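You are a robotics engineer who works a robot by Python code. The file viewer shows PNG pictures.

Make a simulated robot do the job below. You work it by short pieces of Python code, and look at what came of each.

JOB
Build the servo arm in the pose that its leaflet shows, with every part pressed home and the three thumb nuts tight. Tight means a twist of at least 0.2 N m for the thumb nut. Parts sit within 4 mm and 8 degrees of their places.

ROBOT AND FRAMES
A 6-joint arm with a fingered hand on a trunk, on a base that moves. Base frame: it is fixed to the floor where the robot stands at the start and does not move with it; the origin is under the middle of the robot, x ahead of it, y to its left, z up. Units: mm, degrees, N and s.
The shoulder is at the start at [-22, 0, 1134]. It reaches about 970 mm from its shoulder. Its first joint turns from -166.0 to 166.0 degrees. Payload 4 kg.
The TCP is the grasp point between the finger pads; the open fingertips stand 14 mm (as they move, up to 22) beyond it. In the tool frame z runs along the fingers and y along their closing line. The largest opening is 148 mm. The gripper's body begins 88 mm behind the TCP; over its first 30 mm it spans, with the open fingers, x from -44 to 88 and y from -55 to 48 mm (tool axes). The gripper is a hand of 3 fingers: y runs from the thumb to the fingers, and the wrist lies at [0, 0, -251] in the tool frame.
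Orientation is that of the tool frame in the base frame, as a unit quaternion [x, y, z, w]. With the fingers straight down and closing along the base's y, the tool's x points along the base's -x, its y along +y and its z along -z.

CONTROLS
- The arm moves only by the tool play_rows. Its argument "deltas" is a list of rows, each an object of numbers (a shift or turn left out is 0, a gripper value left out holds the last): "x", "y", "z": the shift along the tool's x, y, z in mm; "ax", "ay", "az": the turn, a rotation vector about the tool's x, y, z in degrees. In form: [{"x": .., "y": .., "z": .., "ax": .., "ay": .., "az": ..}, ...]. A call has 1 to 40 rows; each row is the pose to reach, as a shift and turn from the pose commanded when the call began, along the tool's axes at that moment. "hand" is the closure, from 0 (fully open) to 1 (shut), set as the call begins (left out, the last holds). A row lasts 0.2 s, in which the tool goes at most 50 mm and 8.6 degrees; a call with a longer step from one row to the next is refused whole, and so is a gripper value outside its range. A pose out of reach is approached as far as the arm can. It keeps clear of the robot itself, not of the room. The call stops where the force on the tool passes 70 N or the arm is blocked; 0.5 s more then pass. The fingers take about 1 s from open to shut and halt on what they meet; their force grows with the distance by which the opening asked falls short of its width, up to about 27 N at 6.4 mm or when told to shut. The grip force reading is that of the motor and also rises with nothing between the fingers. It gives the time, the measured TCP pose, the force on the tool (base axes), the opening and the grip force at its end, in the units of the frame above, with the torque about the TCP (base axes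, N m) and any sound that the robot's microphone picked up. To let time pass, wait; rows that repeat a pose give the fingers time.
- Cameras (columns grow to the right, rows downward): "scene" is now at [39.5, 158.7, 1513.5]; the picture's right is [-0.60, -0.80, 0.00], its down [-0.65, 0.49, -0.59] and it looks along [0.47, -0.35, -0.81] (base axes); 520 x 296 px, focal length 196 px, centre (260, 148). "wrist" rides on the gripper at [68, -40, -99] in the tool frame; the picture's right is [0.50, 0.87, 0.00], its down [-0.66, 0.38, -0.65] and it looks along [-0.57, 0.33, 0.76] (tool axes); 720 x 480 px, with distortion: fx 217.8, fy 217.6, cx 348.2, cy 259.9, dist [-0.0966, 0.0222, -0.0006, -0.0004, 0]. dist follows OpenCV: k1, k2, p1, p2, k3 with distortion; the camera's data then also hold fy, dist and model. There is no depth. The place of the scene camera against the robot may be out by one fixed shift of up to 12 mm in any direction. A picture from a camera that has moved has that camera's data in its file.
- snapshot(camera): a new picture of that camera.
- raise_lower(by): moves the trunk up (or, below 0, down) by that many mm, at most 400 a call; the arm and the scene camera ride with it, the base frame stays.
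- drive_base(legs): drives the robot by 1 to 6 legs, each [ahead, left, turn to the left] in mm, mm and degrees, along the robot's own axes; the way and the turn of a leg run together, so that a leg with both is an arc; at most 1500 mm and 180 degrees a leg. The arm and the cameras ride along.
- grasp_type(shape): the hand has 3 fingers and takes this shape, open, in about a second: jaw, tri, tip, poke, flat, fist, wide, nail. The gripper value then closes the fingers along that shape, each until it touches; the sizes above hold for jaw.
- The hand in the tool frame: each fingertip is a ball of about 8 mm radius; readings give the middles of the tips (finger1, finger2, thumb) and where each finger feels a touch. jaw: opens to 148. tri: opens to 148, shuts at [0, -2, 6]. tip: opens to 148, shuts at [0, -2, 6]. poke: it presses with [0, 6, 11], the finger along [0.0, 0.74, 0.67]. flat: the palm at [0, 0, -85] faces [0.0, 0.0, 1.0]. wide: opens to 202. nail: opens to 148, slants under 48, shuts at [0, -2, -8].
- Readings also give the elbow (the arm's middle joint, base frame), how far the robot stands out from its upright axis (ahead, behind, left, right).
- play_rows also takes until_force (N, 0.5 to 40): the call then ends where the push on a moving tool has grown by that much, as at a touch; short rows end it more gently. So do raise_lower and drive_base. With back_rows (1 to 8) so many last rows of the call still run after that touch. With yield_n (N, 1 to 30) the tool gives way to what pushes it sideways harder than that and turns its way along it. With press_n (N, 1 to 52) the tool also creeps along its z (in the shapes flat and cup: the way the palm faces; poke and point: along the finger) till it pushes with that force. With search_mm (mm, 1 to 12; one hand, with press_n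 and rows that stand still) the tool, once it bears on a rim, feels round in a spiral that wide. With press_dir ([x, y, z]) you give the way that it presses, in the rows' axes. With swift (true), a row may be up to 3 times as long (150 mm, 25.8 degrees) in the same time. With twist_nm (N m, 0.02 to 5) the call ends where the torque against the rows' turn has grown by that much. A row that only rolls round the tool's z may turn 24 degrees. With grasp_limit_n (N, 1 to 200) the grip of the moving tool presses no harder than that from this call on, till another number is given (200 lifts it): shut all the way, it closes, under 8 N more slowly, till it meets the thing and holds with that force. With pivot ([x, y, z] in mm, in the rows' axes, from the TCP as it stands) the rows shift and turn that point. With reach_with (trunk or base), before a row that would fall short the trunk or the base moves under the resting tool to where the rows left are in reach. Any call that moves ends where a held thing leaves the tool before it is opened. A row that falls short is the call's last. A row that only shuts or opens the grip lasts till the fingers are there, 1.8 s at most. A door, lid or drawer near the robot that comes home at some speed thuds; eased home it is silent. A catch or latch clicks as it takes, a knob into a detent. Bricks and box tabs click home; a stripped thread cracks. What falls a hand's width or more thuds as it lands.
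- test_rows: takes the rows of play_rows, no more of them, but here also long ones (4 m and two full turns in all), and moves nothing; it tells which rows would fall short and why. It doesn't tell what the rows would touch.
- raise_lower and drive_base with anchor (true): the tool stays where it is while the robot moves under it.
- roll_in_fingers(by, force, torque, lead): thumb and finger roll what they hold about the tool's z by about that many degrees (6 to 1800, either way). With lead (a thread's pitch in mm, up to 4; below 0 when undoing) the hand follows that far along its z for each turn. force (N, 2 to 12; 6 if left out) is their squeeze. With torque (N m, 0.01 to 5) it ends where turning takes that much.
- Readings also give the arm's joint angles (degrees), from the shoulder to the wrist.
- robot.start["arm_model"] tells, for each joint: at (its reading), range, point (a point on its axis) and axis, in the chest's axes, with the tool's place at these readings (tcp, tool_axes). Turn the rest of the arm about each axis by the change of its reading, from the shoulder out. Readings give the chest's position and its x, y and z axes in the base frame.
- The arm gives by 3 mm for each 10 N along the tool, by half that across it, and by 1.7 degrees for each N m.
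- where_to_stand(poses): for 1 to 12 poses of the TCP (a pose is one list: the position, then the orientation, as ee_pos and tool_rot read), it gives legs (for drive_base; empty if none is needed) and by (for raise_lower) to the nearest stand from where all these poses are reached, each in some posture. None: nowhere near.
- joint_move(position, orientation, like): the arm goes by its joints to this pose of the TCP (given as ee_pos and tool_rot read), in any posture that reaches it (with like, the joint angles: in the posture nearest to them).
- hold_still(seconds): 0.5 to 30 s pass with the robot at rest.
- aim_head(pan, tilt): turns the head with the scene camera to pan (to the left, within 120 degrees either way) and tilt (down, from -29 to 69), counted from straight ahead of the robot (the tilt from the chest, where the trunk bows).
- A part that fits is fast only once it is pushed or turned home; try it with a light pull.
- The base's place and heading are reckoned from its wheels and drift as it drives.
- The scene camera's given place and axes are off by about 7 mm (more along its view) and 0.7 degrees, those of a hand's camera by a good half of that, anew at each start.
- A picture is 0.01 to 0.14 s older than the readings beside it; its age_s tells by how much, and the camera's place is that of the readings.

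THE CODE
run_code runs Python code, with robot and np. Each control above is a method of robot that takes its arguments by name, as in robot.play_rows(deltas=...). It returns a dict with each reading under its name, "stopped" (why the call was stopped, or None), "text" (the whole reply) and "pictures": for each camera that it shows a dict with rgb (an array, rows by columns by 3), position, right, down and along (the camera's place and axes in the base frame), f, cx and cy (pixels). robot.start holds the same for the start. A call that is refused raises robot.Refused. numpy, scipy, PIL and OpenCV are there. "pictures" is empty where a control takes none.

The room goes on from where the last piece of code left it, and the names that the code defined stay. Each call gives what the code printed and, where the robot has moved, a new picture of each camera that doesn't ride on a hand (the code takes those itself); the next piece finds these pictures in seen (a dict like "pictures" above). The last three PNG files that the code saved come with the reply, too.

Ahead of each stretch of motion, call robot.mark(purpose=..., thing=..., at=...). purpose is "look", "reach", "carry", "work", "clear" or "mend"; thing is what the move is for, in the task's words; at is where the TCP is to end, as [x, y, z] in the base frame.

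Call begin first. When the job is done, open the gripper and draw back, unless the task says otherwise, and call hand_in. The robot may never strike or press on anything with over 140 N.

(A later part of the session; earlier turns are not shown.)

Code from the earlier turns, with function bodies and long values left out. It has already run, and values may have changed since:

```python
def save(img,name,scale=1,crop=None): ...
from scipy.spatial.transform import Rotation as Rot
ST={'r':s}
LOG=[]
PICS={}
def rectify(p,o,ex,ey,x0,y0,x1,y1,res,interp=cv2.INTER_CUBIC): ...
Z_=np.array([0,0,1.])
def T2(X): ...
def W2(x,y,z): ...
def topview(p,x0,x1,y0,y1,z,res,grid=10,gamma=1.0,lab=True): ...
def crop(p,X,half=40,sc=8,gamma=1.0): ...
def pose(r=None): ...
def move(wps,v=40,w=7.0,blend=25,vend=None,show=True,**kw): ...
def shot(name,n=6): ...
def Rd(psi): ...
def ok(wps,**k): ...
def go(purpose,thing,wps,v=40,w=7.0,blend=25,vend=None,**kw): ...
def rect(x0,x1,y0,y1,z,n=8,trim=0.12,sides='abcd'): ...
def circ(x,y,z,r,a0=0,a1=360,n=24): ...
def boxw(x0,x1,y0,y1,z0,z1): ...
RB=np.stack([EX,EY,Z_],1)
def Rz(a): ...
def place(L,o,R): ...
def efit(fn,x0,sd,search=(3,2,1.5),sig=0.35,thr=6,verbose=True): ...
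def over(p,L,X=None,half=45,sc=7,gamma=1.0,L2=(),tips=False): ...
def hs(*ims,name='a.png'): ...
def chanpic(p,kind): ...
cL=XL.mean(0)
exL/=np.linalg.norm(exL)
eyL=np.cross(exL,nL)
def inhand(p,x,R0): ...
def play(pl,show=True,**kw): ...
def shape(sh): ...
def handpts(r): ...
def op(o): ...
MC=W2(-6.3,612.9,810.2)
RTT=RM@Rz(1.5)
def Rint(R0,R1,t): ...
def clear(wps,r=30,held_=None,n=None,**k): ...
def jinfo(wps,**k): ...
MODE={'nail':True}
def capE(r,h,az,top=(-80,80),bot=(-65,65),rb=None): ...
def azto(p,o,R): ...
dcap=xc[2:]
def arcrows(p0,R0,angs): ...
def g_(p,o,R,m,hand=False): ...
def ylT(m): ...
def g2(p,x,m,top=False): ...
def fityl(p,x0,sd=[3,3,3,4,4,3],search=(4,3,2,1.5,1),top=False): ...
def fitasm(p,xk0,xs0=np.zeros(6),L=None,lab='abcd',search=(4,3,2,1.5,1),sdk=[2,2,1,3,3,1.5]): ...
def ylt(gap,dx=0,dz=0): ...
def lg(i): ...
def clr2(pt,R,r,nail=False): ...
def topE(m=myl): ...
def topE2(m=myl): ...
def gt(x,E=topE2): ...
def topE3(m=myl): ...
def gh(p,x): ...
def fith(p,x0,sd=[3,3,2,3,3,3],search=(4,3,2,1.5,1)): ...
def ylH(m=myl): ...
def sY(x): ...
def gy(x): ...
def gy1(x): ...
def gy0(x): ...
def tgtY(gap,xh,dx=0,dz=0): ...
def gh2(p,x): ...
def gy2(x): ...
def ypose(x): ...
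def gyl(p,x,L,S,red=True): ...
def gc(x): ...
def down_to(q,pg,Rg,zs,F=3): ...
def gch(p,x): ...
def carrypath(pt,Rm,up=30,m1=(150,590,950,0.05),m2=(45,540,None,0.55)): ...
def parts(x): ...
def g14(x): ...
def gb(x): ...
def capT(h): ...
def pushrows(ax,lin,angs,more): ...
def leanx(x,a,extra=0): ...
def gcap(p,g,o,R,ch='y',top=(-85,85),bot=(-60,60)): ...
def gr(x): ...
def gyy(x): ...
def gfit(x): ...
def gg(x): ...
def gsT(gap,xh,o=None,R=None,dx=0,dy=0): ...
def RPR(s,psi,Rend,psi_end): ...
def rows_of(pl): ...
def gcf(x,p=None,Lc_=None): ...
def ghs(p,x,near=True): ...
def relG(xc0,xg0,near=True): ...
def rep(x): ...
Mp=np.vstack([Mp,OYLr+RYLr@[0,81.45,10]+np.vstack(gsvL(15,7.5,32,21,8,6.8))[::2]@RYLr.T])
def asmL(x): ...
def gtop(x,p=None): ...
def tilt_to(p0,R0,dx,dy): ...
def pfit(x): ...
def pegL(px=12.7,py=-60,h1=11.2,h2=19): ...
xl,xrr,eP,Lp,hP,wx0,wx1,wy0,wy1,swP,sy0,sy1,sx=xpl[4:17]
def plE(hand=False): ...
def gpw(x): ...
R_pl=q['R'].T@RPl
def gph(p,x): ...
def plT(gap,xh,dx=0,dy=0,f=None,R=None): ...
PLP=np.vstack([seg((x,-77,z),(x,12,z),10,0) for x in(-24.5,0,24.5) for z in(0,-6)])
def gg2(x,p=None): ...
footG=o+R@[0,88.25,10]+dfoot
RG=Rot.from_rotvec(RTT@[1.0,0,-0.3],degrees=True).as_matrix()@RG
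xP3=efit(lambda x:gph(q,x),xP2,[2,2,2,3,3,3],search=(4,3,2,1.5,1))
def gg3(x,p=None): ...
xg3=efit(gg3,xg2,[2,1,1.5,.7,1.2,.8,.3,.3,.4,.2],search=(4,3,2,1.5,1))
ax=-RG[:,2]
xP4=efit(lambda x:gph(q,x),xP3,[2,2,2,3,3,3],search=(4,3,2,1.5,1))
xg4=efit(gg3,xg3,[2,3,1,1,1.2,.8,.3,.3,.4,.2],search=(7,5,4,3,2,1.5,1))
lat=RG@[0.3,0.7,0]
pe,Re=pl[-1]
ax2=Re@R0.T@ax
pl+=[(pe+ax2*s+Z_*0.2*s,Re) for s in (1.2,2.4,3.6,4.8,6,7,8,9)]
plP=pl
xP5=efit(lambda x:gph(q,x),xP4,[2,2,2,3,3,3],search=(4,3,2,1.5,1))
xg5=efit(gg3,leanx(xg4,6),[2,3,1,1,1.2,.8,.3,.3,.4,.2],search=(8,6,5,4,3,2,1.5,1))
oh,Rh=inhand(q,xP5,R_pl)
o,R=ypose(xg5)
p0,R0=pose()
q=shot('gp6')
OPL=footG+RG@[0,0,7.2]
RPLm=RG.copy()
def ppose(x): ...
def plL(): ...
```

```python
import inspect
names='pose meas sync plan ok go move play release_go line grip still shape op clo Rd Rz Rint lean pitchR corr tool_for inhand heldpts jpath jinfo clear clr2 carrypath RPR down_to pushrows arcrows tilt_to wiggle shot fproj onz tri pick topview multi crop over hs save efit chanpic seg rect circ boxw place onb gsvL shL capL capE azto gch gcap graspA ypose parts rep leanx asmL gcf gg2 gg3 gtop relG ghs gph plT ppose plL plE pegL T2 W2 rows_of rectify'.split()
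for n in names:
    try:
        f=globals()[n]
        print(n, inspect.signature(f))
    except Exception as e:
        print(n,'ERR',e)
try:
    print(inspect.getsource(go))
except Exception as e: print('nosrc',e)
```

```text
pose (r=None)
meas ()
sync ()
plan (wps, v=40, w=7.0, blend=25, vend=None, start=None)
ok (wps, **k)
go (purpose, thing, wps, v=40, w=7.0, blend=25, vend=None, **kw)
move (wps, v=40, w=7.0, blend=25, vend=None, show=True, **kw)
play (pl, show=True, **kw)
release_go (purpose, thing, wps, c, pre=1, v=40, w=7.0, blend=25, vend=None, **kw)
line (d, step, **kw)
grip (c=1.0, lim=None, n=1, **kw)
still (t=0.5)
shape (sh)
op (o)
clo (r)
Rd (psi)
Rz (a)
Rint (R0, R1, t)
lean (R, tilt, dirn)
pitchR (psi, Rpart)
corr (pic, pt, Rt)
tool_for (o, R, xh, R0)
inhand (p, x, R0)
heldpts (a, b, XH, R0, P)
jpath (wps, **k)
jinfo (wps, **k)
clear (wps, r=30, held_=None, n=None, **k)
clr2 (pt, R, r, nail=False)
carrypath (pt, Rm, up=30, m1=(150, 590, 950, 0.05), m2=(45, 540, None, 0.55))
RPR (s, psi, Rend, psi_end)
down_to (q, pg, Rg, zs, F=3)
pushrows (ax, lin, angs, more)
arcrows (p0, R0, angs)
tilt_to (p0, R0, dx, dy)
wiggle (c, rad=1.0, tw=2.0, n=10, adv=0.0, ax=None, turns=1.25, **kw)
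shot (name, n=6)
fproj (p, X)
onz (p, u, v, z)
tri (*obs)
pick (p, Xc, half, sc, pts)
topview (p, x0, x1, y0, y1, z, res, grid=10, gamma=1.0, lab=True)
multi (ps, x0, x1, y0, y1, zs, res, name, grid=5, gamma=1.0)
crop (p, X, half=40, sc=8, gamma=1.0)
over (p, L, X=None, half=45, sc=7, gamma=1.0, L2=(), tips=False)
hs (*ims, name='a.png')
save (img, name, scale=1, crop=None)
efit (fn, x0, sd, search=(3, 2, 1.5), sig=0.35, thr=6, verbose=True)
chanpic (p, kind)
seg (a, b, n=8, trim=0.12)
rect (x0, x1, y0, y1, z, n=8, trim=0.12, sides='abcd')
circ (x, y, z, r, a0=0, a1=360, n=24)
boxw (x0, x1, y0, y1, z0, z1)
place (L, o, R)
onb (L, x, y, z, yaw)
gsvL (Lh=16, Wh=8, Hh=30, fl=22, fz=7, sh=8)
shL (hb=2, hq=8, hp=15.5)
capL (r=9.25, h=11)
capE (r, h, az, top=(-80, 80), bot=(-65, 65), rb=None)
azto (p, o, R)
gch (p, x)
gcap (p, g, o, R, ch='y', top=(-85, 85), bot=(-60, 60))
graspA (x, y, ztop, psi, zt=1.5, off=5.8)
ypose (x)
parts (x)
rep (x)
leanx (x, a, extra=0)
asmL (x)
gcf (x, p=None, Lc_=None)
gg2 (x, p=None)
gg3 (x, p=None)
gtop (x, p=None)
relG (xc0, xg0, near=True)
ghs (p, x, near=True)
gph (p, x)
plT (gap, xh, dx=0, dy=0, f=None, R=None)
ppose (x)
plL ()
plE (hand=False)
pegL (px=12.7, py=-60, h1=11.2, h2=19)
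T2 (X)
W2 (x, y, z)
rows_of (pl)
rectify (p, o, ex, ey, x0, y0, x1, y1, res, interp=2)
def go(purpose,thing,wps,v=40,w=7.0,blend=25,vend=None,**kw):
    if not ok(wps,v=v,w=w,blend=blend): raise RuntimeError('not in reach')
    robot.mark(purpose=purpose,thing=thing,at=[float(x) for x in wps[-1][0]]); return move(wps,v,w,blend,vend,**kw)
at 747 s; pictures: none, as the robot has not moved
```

```python
print(type(LOG),len(LOG)); print(list(PICS.keys()))
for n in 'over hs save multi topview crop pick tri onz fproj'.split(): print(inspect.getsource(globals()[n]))
def gpm(x,p=None):
    p=q if p is None else p
    o,R=ppose(x);L,S=plE(); return [(p,place(L,o,R)),(chanpic(p,'g'),place(S,o,R))]
xp=efit(gpm,np.array([-.7,0,-2.5,0,0,0]),[2,2,2,1.5,1.5,1.5],search=(5,4,3,2,1.5,1))
o,R=ppose(xp); print(RTT.T@(o-MC),Rot.from_matrix(RTT.T@R).as_euler('xyz',degrees=True))
hs(over(q,place(plL(),o,R),half=110,sc=4,gamma=.7),crop(q,o+R@[0,-30,0],110,4,.7))
```

```text
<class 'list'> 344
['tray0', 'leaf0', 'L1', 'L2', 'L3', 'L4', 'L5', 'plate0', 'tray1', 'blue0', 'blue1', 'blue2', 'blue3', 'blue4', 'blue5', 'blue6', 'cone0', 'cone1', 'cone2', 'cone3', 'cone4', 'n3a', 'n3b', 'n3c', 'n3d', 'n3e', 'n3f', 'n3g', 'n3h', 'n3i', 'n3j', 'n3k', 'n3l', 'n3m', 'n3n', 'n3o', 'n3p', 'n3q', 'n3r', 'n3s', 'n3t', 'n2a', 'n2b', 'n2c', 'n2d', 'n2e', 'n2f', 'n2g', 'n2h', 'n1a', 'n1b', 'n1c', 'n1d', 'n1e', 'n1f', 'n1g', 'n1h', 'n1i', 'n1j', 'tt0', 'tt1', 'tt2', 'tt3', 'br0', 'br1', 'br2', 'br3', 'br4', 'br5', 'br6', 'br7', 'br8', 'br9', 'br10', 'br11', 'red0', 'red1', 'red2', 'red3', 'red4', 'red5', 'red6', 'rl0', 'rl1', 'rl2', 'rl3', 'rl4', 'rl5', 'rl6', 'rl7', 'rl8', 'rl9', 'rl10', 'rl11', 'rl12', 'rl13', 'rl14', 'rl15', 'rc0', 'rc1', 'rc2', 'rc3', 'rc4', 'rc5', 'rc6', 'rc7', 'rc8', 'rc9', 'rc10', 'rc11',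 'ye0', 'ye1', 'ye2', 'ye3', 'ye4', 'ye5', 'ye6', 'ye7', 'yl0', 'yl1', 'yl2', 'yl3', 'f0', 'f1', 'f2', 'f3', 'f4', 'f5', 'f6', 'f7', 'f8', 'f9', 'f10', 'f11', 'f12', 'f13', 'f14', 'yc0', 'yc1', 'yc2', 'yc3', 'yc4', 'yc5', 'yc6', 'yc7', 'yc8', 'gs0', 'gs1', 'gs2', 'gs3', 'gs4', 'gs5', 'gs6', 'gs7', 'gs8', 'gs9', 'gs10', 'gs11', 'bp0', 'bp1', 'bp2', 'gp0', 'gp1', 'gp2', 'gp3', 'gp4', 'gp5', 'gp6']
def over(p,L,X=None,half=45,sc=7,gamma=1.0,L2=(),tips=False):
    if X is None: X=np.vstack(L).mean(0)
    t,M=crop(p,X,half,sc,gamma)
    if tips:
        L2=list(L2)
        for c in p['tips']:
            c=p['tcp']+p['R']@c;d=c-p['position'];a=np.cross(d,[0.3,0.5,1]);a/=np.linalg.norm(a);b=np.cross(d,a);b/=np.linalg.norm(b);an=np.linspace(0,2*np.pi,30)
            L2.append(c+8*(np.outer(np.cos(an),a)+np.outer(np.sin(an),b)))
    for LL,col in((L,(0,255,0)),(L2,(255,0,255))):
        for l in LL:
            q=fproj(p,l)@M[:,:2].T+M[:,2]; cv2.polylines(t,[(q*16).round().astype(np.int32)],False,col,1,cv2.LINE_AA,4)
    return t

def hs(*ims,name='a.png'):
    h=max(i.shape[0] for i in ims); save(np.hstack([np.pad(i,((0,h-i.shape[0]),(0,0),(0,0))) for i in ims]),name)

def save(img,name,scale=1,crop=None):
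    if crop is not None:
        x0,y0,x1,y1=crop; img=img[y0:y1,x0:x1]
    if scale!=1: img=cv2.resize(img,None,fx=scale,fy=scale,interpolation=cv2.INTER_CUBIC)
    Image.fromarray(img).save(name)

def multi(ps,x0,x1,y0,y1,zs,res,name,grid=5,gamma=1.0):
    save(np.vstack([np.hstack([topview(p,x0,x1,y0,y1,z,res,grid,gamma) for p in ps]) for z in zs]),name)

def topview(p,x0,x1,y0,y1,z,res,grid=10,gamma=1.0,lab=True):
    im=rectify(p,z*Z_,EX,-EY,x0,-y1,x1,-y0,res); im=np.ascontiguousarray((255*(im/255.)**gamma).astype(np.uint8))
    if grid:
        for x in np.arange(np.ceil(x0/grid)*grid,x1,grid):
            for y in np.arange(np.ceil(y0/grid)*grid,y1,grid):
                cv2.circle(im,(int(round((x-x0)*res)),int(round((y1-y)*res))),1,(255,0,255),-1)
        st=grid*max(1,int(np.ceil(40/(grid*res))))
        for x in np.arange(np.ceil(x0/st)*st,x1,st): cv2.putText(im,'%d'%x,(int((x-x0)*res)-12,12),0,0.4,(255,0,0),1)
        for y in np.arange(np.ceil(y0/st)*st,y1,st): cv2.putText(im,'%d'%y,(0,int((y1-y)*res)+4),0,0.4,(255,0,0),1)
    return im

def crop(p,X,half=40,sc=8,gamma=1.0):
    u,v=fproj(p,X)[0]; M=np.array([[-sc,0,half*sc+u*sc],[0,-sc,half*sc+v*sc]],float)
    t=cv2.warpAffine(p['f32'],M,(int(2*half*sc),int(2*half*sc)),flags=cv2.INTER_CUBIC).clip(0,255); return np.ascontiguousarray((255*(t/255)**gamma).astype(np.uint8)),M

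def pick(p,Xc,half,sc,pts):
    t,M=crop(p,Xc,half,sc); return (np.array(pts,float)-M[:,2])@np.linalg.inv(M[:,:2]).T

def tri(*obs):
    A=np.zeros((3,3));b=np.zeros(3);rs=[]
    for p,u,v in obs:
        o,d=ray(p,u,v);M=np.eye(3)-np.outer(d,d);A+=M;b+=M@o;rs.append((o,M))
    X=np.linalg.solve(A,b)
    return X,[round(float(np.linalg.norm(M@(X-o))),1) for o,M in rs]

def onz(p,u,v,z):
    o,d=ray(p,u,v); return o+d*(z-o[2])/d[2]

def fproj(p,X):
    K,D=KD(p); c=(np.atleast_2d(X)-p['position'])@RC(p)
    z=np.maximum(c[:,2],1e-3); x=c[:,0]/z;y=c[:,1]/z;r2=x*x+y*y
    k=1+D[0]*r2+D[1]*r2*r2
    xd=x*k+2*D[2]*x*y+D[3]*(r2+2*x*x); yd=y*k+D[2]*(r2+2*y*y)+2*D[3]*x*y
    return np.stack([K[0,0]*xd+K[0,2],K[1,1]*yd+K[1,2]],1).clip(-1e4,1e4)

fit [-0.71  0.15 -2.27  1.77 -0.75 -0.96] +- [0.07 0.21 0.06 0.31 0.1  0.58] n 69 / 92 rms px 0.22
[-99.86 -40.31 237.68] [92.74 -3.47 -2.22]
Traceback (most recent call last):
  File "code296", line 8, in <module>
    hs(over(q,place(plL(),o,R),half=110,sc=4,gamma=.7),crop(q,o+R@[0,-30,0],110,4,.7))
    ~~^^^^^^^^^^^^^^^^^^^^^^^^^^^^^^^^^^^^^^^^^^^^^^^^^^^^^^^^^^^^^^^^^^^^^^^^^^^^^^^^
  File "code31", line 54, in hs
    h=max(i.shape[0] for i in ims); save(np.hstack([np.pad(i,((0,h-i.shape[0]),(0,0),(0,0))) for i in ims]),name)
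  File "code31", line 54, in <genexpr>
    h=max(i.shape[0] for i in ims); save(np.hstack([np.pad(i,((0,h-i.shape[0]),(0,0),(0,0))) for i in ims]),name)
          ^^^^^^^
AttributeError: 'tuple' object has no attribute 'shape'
at 747 s; pictures: none, as the robot has not moved
```

```python
hs(over(q,place(plL(),o,R),X=o+R@[0,-30,0],half=110,sc=4,gamma=.7),crop(q,o+R@[0,-30,0],110,4,.7)[0])
save(rectify(PICS['L4'],cL,exL,eyL,-212,70,-5,165,6),'b.png')
save(np.hstack([topview(PICS[n],140,640,480,920,812,1.9,50) for n in ('yc0','gp0')]),'c.png')
```

```text
at 747 s; pictures: a.png, b.png, c.png
```

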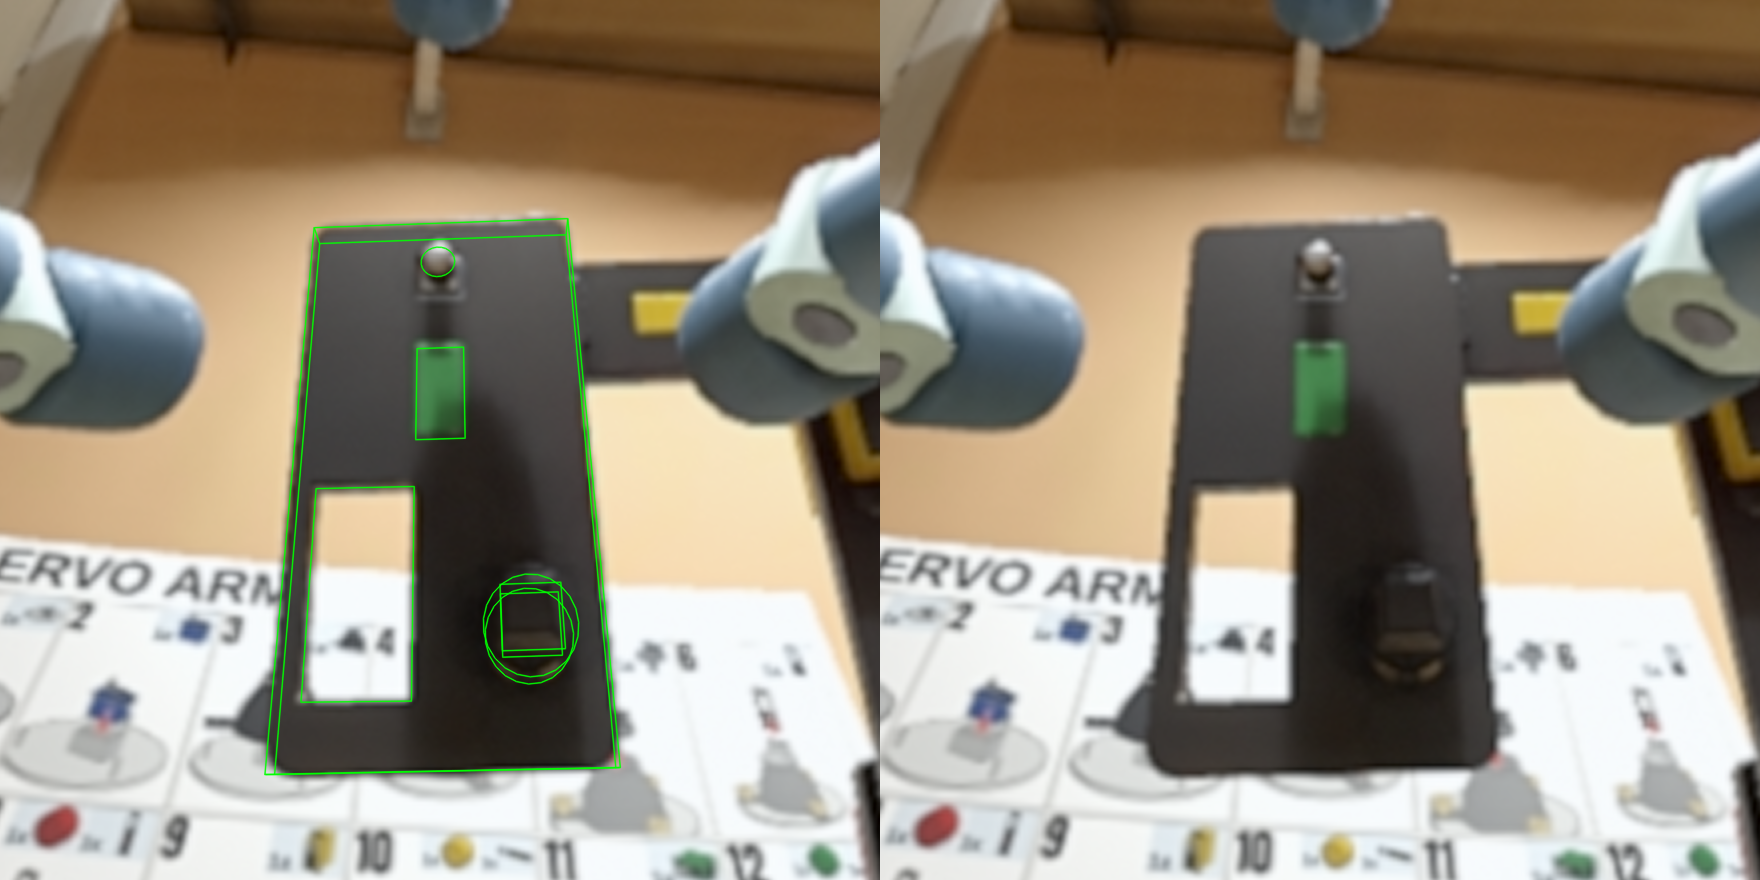

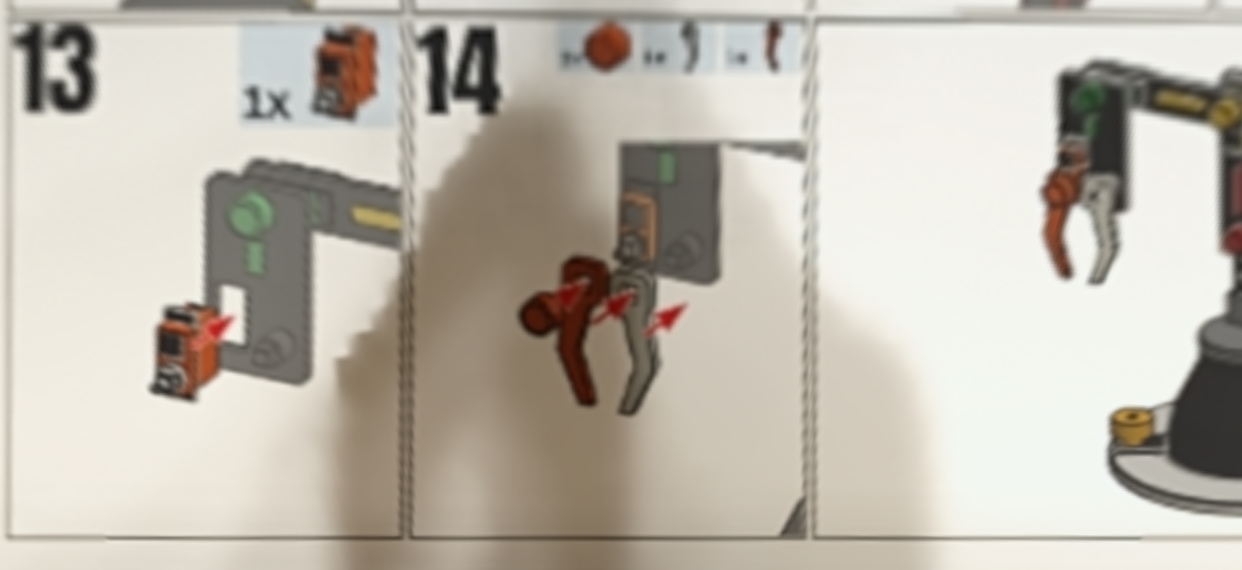

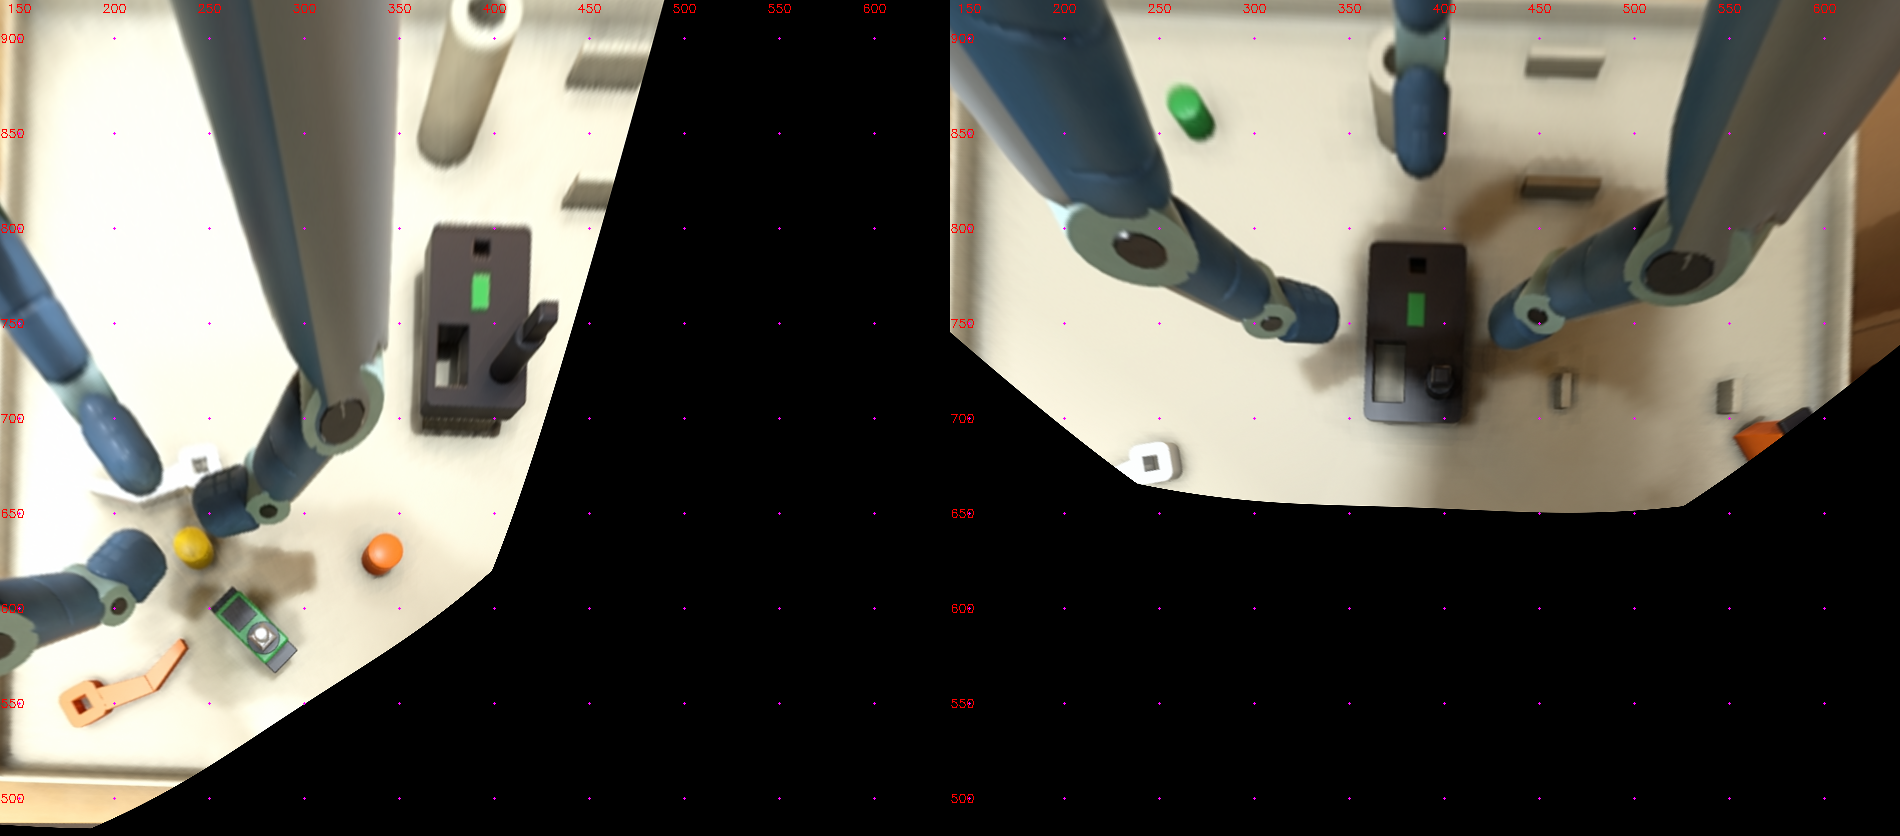

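```python
import linecache
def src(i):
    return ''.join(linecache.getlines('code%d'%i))
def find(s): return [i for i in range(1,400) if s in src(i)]
a=find("shot('yc0')");b=find("shot('gs0')");print(a,b)
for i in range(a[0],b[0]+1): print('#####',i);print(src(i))
```

```text
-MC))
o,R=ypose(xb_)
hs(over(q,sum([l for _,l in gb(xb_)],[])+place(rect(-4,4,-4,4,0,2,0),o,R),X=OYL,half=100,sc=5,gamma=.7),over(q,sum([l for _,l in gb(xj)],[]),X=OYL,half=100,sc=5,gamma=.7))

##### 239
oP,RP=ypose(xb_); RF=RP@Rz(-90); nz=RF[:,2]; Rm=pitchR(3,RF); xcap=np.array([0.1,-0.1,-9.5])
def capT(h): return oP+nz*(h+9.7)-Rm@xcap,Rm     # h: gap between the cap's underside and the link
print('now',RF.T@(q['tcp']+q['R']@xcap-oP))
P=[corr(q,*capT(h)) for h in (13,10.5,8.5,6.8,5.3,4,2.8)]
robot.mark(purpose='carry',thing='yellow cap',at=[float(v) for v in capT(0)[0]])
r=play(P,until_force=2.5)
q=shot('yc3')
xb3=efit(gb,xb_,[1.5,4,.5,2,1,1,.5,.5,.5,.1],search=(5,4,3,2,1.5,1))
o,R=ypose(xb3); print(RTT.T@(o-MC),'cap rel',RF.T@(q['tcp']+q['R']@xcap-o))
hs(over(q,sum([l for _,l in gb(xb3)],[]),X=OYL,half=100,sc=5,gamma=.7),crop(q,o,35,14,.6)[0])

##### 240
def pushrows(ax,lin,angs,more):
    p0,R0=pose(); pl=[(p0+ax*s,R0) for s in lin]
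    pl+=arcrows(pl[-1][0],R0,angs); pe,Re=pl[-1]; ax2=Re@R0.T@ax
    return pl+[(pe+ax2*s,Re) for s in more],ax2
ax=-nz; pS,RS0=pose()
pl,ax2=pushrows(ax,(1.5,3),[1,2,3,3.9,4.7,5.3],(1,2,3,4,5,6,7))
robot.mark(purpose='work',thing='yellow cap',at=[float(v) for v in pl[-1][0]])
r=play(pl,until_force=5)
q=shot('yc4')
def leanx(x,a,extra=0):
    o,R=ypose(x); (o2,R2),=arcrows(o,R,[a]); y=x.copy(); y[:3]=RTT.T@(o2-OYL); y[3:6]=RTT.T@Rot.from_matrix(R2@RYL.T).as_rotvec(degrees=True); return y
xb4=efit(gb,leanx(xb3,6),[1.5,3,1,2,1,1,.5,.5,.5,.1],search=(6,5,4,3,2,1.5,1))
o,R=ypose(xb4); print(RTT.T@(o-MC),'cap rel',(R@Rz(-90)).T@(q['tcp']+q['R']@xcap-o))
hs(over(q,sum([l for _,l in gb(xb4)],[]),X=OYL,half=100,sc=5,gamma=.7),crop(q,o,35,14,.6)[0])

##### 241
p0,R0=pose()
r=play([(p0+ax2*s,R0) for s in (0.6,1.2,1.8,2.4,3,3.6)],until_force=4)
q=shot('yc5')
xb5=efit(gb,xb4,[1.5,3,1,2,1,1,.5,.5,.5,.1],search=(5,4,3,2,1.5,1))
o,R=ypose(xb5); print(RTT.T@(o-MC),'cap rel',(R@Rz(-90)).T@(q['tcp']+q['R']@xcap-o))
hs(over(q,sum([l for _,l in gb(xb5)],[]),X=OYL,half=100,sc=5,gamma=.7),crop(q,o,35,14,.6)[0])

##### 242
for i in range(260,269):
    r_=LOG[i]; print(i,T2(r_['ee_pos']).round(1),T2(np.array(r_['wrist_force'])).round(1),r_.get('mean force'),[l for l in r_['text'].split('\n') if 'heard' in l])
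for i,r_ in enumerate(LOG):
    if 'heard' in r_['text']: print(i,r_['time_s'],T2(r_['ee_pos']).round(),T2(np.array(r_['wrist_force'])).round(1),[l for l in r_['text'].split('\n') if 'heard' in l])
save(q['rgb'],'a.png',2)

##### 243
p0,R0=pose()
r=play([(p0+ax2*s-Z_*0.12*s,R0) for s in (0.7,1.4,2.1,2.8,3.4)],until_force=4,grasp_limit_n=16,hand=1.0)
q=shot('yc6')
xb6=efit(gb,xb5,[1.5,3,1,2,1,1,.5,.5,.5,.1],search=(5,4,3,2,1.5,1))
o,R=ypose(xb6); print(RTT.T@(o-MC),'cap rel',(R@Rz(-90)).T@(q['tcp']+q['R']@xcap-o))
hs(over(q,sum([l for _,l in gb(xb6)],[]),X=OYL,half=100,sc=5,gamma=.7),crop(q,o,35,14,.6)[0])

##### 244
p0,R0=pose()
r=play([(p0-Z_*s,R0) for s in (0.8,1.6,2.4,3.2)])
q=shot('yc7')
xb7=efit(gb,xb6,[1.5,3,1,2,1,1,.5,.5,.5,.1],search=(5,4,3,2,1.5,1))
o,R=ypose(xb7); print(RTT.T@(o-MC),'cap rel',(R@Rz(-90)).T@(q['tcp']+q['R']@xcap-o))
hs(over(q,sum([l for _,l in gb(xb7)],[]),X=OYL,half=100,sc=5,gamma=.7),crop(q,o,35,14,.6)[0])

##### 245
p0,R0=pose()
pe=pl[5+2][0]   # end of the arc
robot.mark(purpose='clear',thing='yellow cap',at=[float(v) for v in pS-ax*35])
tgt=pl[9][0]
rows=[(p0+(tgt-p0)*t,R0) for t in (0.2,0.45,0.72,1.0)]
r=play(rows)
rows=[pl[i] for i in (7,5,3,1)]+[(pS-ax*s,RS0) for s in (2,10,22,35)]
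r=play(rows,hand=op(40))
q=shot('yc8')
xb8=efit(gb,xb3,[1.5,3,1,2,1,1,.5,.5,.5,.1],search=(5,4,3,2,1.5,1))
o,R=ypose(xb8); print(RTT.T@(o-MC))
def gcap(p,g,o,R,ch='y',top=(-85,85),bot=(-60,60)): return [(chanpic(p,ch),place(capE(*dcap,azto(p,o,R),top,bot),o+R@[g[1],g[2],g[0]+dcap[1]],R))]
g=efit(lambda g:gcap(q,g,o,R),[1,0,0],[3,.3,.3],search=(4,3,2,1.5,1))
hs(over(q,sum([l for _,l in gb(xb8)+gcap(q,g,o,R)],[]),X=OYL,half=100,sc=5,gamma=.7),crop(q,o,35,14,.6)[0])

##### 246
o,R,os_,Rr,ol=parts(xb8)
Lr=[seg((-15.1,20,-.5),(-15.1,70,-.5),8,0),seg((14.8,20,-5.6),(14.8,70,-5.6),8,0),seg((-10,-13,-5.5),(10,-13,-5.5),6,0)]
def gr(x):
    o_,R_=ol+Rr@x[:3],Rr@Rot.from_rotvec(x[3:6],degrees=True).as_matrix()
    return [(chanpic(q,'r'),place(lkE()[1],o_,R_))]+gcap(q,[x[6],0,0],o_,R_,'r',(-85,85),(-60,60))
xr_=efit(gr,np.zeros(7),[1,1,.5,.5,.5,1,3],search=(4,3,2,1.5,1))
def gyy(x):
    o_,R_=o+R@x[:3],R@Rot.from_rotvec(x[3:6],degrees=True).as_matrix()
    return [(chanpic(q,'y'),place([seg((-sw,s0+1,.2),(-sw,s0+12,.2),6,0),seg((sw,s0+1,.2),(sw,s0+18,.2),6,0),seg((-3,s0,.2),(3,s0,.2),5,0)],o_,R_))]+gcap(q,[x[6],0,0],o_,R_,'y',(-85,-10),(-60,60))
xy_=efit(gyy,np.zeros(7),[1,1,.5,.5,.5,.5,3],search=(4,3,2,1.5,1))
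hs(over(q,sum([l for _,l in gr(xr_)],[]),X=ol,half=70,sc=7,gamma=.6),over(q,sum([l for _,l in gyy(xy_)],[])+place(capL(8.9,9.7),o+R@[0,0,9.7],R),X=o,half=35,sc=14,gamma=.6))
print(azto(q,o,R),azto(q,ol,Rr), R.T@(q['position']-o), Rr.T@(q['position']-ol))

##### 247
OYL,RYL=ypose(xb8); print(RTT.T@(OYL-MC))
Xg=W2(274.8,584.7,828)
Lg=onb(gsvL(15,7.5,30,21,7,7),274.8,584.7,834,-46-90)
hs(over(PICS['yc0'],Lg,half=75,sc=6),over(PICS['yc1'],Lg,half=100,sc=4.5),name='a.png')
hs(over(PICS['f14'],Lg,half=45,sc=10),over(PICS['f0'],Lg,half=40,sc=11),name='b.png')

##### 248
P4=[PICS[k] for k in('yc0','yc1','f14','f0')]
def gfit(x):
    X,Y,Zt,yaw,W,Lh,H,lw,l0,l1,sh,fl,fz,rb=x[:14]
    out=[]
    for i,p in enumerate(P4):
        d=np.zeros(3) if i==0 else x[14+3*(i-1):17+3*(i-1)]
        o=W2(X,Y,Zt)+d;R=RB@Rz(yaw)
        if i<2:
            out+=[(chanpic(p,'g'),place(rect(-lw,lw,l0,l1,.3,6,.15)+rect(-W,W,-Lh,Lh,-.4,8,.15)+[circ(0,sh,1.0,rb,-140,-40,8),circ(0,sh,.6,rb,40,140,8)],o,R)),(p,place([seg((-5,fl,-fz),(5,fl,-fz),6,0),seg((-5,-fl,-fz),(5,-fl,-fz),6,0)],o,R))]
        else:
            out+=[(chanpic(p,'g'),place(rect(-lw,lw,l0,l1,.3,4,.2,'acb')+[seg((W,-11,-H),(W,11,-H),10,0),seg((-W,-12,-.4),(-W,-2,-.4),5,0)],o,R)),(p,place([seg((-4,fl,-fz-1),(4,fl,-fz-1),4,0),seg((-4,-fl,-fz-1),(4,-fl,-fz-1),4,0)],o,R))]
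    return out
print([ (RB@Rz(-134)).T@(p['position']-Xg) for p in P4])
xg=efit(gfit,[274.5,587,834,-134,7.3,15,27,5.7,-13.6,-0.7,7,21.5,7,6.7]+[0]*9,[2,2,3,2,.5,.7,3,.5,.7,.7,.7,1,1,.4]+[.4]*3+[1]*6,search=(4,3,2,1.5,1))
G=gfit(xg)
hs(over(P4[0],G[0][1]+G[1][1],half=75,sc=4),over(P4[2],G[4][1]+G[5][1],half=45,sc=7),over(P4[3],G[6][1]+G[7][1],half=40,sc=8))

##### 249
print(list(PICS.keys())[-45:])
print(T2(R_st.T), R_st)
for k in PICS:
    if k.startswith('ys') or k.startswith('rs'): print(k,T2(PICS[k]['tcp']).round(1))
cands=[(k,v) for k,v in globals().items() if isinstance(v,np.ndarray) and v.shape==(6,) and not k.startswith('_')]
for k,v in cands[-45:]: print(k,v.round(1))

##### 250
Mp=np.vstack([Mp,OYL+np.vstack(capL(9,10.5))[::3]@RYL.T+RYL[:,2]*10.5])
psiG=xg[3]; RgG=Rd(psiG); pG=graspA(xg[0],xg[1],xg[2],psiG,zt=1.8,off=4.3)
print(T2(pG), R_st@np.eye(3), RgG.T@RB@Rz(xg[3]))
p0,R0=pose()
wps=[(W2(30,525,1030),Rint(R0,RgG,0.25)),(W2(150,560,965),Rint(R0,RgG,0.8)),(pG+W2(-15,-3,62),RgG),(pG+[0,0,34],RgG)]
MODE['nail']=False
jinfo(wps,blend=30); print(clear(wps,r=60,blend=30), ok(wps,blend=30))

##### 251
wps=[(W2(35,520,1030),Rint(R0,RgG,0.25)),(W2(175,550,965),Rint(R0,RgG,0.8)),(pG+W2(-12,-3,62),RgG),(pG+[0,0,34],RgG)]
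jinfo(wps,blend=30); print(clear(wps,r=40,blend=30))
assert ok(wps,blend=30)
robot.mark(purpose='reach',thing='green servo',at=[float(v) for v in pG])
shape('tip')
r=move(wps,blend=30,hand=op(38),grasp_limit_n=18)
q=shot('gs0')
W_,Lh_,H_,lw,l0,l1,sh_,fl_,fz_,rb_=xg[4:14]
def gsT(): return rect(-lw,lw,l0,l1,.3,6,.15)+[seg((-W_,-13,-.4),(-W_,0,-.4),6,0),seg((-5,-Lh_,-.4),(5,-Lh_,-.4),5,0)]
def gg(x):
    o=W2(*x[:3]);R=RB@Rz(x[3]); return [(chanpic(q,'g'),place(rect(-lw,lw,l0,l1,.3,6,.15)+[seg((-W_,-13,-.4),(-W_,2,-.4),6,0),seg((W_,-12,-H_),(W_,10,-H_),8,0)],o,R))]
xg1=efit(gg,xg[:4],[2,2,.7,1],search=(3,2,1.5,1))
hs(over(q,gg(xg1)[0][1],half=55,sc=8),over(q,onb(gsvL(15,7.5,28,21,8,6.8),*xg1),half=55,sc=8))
at 747 s; pictures: none, as the robot has not moved
```

```python
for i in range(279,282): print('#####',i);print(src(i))
for i in range(285,len(LOG)):
    r_=LOG[i]
    if 'ee_pos' in r_: print(i,r_['time_s'],T2(r_['ee_pos']).round(1),'F',T2(np.array(r_['wrist_force'])).round(1),r_['opening'],r_['grip_force'],[l for l in r_['text'].split('\n') if 'heard' in l],(r_['stopped'] or '')[:20])
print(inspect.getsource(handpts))
```

```text
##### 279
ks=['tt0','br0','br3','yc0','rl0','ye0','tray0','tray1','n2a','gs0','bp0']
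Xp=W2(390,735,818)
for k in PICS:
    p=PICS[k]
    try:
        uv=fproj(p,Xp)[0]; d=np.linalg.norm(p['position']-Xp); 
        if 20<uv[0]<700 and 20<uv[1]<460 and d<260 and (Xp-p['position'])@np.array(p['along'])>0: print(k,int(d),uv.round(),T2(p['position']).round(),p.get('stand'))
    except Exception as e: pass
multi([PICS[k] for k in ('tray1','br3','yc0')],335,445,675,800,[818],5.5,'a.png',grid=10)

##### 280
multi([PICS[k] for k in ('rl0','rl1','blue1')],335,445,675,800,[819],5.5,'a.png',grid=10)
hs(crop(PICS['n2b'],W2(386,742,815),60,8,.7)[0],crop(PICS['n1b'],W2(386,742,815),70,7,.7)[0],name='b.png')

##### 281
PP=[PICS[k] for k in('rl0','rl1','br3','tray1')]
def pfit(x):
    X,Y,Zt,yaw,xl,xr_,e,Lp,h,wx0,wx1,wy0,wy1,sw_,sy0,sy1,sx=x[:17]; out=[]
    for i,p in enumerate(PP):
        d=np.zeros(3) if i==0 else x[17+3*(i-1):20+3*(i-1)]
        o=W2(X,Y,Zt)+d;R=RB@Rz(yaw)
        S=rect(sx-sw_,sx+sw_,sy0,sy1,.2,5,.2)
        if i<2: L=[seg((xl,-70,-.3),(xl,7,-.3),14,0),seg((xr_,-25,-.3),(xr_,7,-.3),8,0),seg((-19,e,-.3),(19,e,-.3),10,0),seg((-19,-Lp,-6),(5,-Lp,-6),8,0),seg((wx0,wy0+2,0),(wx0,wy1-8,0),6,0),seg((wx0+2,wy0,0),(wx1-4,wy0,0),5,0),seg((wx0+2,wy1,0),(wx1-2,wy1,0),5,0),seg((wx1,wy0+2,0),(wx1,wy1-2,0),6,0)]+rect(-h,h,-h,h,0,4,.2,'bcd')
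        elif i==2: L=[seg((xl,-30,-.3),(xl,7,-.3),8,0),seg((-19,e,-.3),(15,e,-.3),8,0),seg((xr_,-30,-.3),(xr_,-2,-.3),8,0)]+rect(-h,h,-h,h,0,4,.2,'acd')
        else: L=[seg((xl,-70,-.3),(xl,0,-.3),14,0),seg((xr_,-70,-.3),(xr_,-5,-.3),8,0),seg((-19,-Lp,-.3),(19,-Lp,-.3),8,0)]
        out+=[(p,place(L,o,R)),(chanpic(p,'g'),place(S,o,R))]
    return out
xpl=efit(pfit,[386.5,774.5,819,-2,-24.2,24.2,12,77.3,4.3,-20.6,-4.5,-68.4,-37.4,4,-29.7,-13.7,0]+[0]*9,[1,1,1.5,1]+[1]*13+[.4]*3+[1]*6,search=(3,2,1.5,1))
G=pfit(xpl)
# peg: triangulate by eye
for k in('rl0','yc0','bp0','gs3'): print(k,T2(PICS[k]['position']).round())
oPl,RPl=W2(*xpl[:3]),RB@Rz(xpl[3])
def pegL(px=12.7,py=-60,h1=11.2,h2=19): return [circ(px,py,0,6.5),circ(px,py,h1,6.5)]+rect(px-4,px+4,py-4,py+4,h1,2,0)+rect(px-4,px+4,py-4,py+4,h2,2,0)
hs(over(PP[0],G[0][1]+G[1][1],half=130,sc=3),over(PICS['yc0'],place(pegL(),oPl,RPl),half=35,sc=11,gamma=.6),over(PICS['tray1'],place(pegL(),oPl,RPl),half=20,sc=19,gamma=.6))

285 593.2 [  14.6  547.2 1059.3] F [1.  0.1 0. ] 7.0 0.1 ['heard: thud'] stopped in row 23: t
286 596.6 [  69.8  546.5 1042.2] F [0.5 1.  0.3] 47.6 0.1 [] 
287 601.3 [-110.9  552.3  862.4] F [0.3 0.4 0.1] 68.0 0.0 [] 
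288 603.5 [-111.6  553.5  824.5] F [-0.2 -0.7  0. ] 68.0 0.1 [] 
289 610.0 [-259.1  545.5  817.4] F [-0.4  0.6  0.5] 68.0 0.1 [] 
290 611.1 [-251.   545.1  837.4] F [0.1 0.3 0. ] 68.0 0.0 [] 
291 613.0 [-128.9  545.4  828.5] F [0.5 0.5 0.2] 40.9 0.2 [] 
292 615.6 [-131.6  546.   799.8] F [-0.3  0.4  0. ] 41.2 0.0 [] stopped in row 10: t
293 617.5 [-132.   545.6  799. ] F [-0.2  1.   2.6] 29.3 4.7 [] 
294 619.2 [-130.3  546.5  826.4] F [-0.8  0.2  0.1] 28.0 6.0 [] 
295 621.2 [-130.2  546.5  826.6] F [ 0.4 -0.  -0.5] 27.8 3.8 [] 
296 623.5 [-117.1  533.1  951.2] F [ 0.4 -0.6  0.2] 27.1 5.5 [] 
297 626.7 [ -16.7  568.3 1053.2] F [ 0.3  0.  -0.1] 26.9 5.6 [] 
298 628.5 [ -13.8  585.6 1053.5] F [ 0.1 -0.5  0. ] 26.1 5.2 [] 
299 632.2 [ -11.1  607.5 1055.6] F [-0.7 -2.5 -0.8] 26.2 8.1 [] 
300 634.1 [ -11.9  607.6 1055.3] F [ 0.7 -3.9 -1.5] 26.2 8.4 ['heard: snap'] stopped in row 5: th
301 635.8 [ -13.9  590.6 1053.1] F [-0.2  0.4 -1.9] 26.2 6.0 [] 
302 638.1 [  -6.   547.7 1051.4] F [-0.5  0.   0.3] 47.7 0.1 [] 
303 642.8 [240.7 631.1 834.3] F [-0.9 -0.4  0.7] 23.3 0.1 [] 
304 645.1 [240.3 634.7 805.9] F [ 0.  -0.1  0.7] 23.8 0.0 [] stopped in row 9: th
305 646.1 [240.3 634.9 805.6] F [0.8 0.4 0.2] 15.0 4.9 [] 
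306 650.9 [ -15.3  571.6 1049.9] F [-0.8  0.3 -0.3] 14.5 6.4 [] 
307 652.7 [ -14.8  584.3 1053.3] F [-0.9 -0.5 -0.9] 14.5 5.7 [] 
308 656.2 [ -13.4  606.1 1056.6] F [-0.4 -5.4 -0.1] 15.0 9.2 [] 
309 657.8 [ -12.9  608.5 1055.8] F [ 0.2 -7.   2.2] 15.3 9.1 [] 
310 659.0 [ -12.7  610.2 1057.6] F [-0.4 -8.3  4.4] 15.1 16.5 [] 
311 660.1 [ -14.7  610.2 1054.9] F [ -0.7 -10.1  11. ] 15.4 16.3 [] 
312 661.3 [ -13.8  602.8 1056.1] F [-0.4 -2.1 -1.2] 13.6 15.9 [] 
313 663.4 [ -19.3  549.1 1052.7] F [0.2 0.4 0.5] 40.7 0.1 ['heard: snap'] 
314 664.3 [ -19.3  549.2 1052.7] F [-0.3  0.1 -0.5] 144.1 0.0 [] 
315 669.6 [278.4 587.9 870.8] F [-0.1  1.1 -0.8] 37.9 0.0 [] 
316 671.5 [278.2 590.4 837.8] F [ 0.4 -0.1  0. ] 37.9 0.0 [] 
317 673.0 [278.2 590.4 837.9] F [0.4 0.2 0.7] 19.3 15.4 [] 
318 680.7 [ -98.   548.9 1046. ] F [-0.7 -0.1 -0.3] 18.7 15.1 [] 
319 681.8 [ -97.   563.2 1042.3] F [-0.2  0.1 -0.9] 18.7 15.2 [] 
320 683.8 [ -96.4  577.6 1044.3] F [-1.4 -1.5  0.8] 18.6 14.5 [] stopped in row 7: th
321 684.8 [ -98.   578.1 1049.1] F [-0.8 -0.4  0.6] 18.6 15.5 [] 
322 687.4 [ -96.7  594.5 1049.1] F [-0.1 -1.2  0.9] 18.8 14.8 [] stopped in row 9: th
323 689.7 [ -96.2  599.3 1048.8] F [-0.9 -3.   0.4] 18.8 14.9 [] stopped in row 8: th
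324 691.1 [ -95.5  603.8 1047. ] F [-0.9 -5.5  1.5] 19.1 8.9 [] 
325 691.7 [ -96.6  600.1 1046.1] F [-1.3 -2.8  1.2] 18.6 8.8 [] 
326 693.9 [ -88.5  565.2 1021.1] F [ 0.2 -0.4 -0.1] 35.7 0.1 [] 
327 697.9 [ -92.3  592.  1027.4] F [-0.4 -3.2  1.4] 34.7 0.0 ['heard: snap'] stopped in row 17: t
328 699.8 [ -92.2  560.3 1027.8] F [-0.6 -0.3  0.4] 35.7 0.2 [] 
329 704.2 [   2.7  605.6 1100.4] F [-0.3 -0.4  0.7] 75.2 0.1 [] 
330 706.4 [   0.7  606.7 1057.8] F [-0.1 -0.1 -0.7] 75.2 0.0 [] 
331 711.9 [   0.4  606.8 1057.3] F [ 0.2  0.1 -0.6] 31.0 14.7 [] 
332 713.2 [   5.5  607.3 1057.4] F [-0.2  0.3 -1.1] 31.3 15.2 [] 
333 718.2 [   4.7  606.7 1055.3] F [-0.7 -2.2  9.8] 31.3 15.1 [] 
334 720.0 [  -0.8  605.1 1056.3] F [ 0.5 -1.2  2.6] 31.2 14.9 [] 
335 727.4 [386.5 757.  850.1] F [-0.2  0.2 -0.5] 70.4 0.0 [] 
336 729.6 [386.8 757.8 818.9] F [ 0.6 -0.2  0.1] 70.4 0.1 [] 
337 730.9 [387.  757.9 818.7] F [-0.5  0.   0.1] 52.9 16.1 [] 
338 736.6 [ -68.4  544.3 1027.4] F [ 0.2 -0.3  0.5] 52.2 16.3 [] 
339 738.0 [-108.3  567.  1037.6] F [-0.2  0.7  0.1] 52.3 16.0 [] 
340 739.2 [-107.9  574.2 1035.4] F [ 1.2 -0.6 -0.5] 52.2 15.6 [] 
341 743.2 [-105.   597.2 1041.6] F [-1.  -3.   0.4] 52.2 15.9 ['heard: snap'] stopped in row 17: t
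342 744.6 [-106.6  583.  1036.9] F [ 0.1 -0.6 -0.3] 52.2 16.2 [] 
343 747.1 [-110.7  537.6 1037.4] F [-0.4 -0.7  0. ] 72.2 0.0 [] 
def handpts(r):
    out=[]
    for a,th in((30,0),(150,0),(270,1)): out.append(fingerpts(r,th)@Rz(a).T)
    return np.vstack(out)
at 747 s; pictures: none, as the robot has not moved
```

```python
OPL,RPLm=ppose(xp); xp=np.zeros(6)
Mp=np.vstack([Mp,OPL+PLP@RPLm.T,OPL+np.vstack(pegL(13,-59.7,11.2,20))[::4]@RPLm.T])
def gcw(p,x,ch='g'):
    o=W2(*x[:3]); return [(chanpic(p,ch),place(capE(*dcap,azto(p,o,RB)),o,RB))]
ims=[]
for k in('gp0','gp1','bp0'):
    p=PICS[k]
    try:
        x=efit(lambda x:gcw(p,x),[264,862,813.4],[4,4,.3],search=(5,4,3,2,1.5,1)); ims.append(over(p,gcw(p,x)[0][1],half=25,sc=10))
    except Exception as e: print(k,e)
hs(*ims)
p0,R0=pose(); Rc_=Rd(-30); ph=W2(265,861,834)
wps=[(W2(20,520,1025),Rint(R0,Rc_,0.45)),(W2(150,610,985),Rint(R0,Rc_,0.95)),(W2(255,835,880),Rc_),(ph,Rc_)]
MODE['nail']=True
jinfo(wps,blend=35); print(clear(wps,r=50,blend=35),ok(wps,blend=35)); print(clr2(p0,R0,82,True))
print(ST['r']['text'])
```

```text
fit [263.72 865.94 813.21] +- [0.33 0.41 0.29] n 30 / 34 rms px 0.25
fit [263.56 864.81 813.44] +- [0.36 0.58 0.3 ] n 14 / 34 rms px 0.17
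fit [265.88 864.31 813.41] +- [0.36 0.43 0.3 ] n 18 / 34 rms px 0.19
rows 22 minJ5 26.0 steps [ 8.  7. 10. 21.  9. 26.] J6 -58.0 99.0 end [ -2.  63.  49.  -0.  60. -58.   0.]
[29. 29. 33. 32. 29. 28. 30. 42. 58. 57. 58. 61. 70. 78. 91. 98. 93. 78. 73. 78. 88. 94.] True
{'fing': np.float64(58.0), 'barrel': np.float64(116.0), 'cam': np.float64(109.0)}
time_s: 747.1
ee_pos: [547.5, 39.6, 1037.4]
tool_rot: [0.247, 0.67, 0.091, 0.694]
wrist_force: [-0.6, 0.5, 0.0]
torque: [-0.02, 0.0, -0.01]
opening: 72.2
grip_force: 0.0
shape: tip
fingertips: [[37.4, 22.0, 6.5], [-37.6, 21.8, 6.0], [-0.5, -44.5, 5.5]]
joint angles: [-74.3, 45.4, 0.0, 115.2, -101.9, 92.2, 99.1]
elbow: [280.5, -48.5, 1355.4]
joints allow a turn about the tool's z of: [70.0, -270.0]
trunk travel left (down, up): [-282.0, 35.0]
robot x, y, heading: [159.7, -317.7, -7.6]
stands out: [357.0, 272.0, 480.0, 260.0]
chest position: [108.2, -308.6, 1136.9]
chest axes: [[0.9834, -0.1323, -0.1243], [0.1334, 0.9911, 0.0], [0.1232, -0.0166, 0.9922]]
head pan, tilt: [-37.1, 54.0]
at 747 s; pictures: scene, a.png
```

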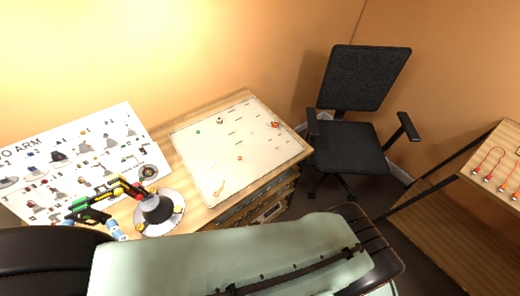

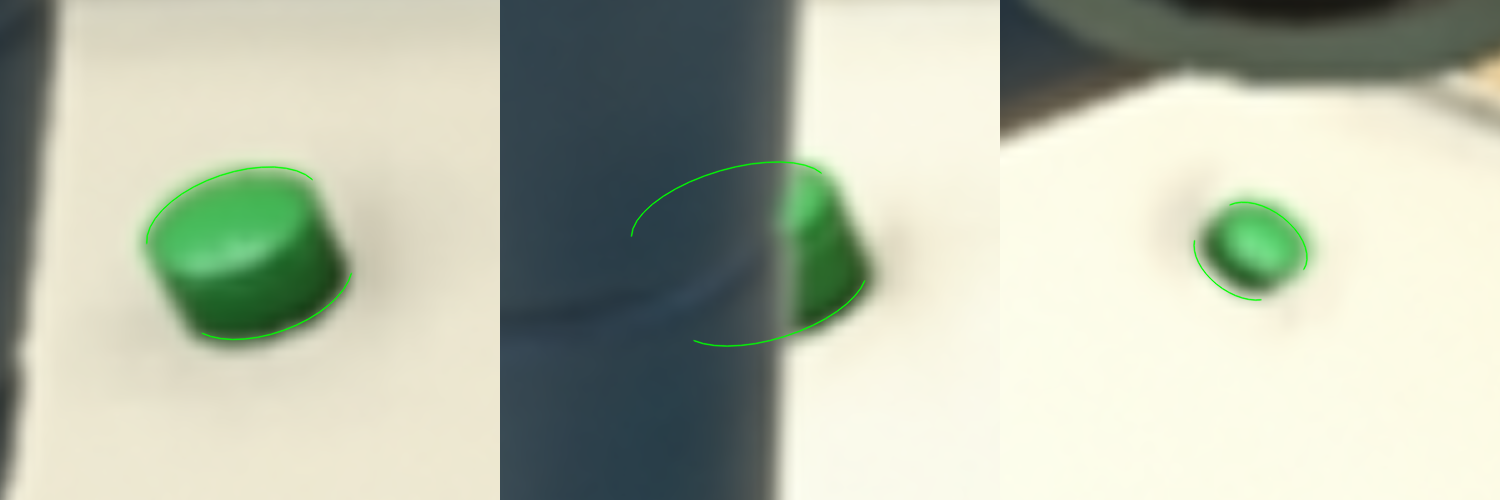

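```python
ph=W2(264.3,865,834)
wps=[(W2(20,520,1025),Rint(R0,Rc_,0.45)),(W2(150,610,985),Rint(R0,Rc_,0.95)),(W2(255,840,880),Rc_),(ph,Rc_)]
print(clear(wps,r=82,blend=35,n=6)); assert ok(wps,blend=35)
robot.mark(purpose='reach',thing='green cap',at=[float(v) for v in W2(264.3,865,805)])
shape('nail'); MODE['nail']=True
r=move(wps,blend=35,hand=op(24))
q=shot('gc0')
xc=efit(lambda x:gcw(q,x),[264.3,865,813.4],[3,3,.5],search=(4,3,2,1.5,1))
hs(over(q,gcw(q,xc)[0][1],half=60,sc=8),q['rgb'])
```

```text
[29. 29. 32. 33. 30. 30.]
nail [[70.2, 40.1, 5.6], [-70.0, 39.9, 6.2], [-0.5, -80.8, 6.0]] 139.9 None
t 753.2 bench [263.83 864.45 834.32] off [-0.47 -0.55  0.32] [ 0.04 -0.02 -0.03] F [ 1.19  0.16 -0.1 ] T [-0.    0.02  0.01] open 23.5 gf 0.1
    fingertips: [[17.1, 9.6, -7.6], [-18.3, 10.2, -7.7], [-0.1, -20.1, -7.2]]
    joint angles: [-2.5, 64.0, 0.0, 47.7, -0.4, 61.1, -57.5]
fit [264.08 864.62 813.05] +- [0.07 0.22 0.35] n 34 / 34 rms px 0.08
at 753 s; pictures: scene, a.png
```

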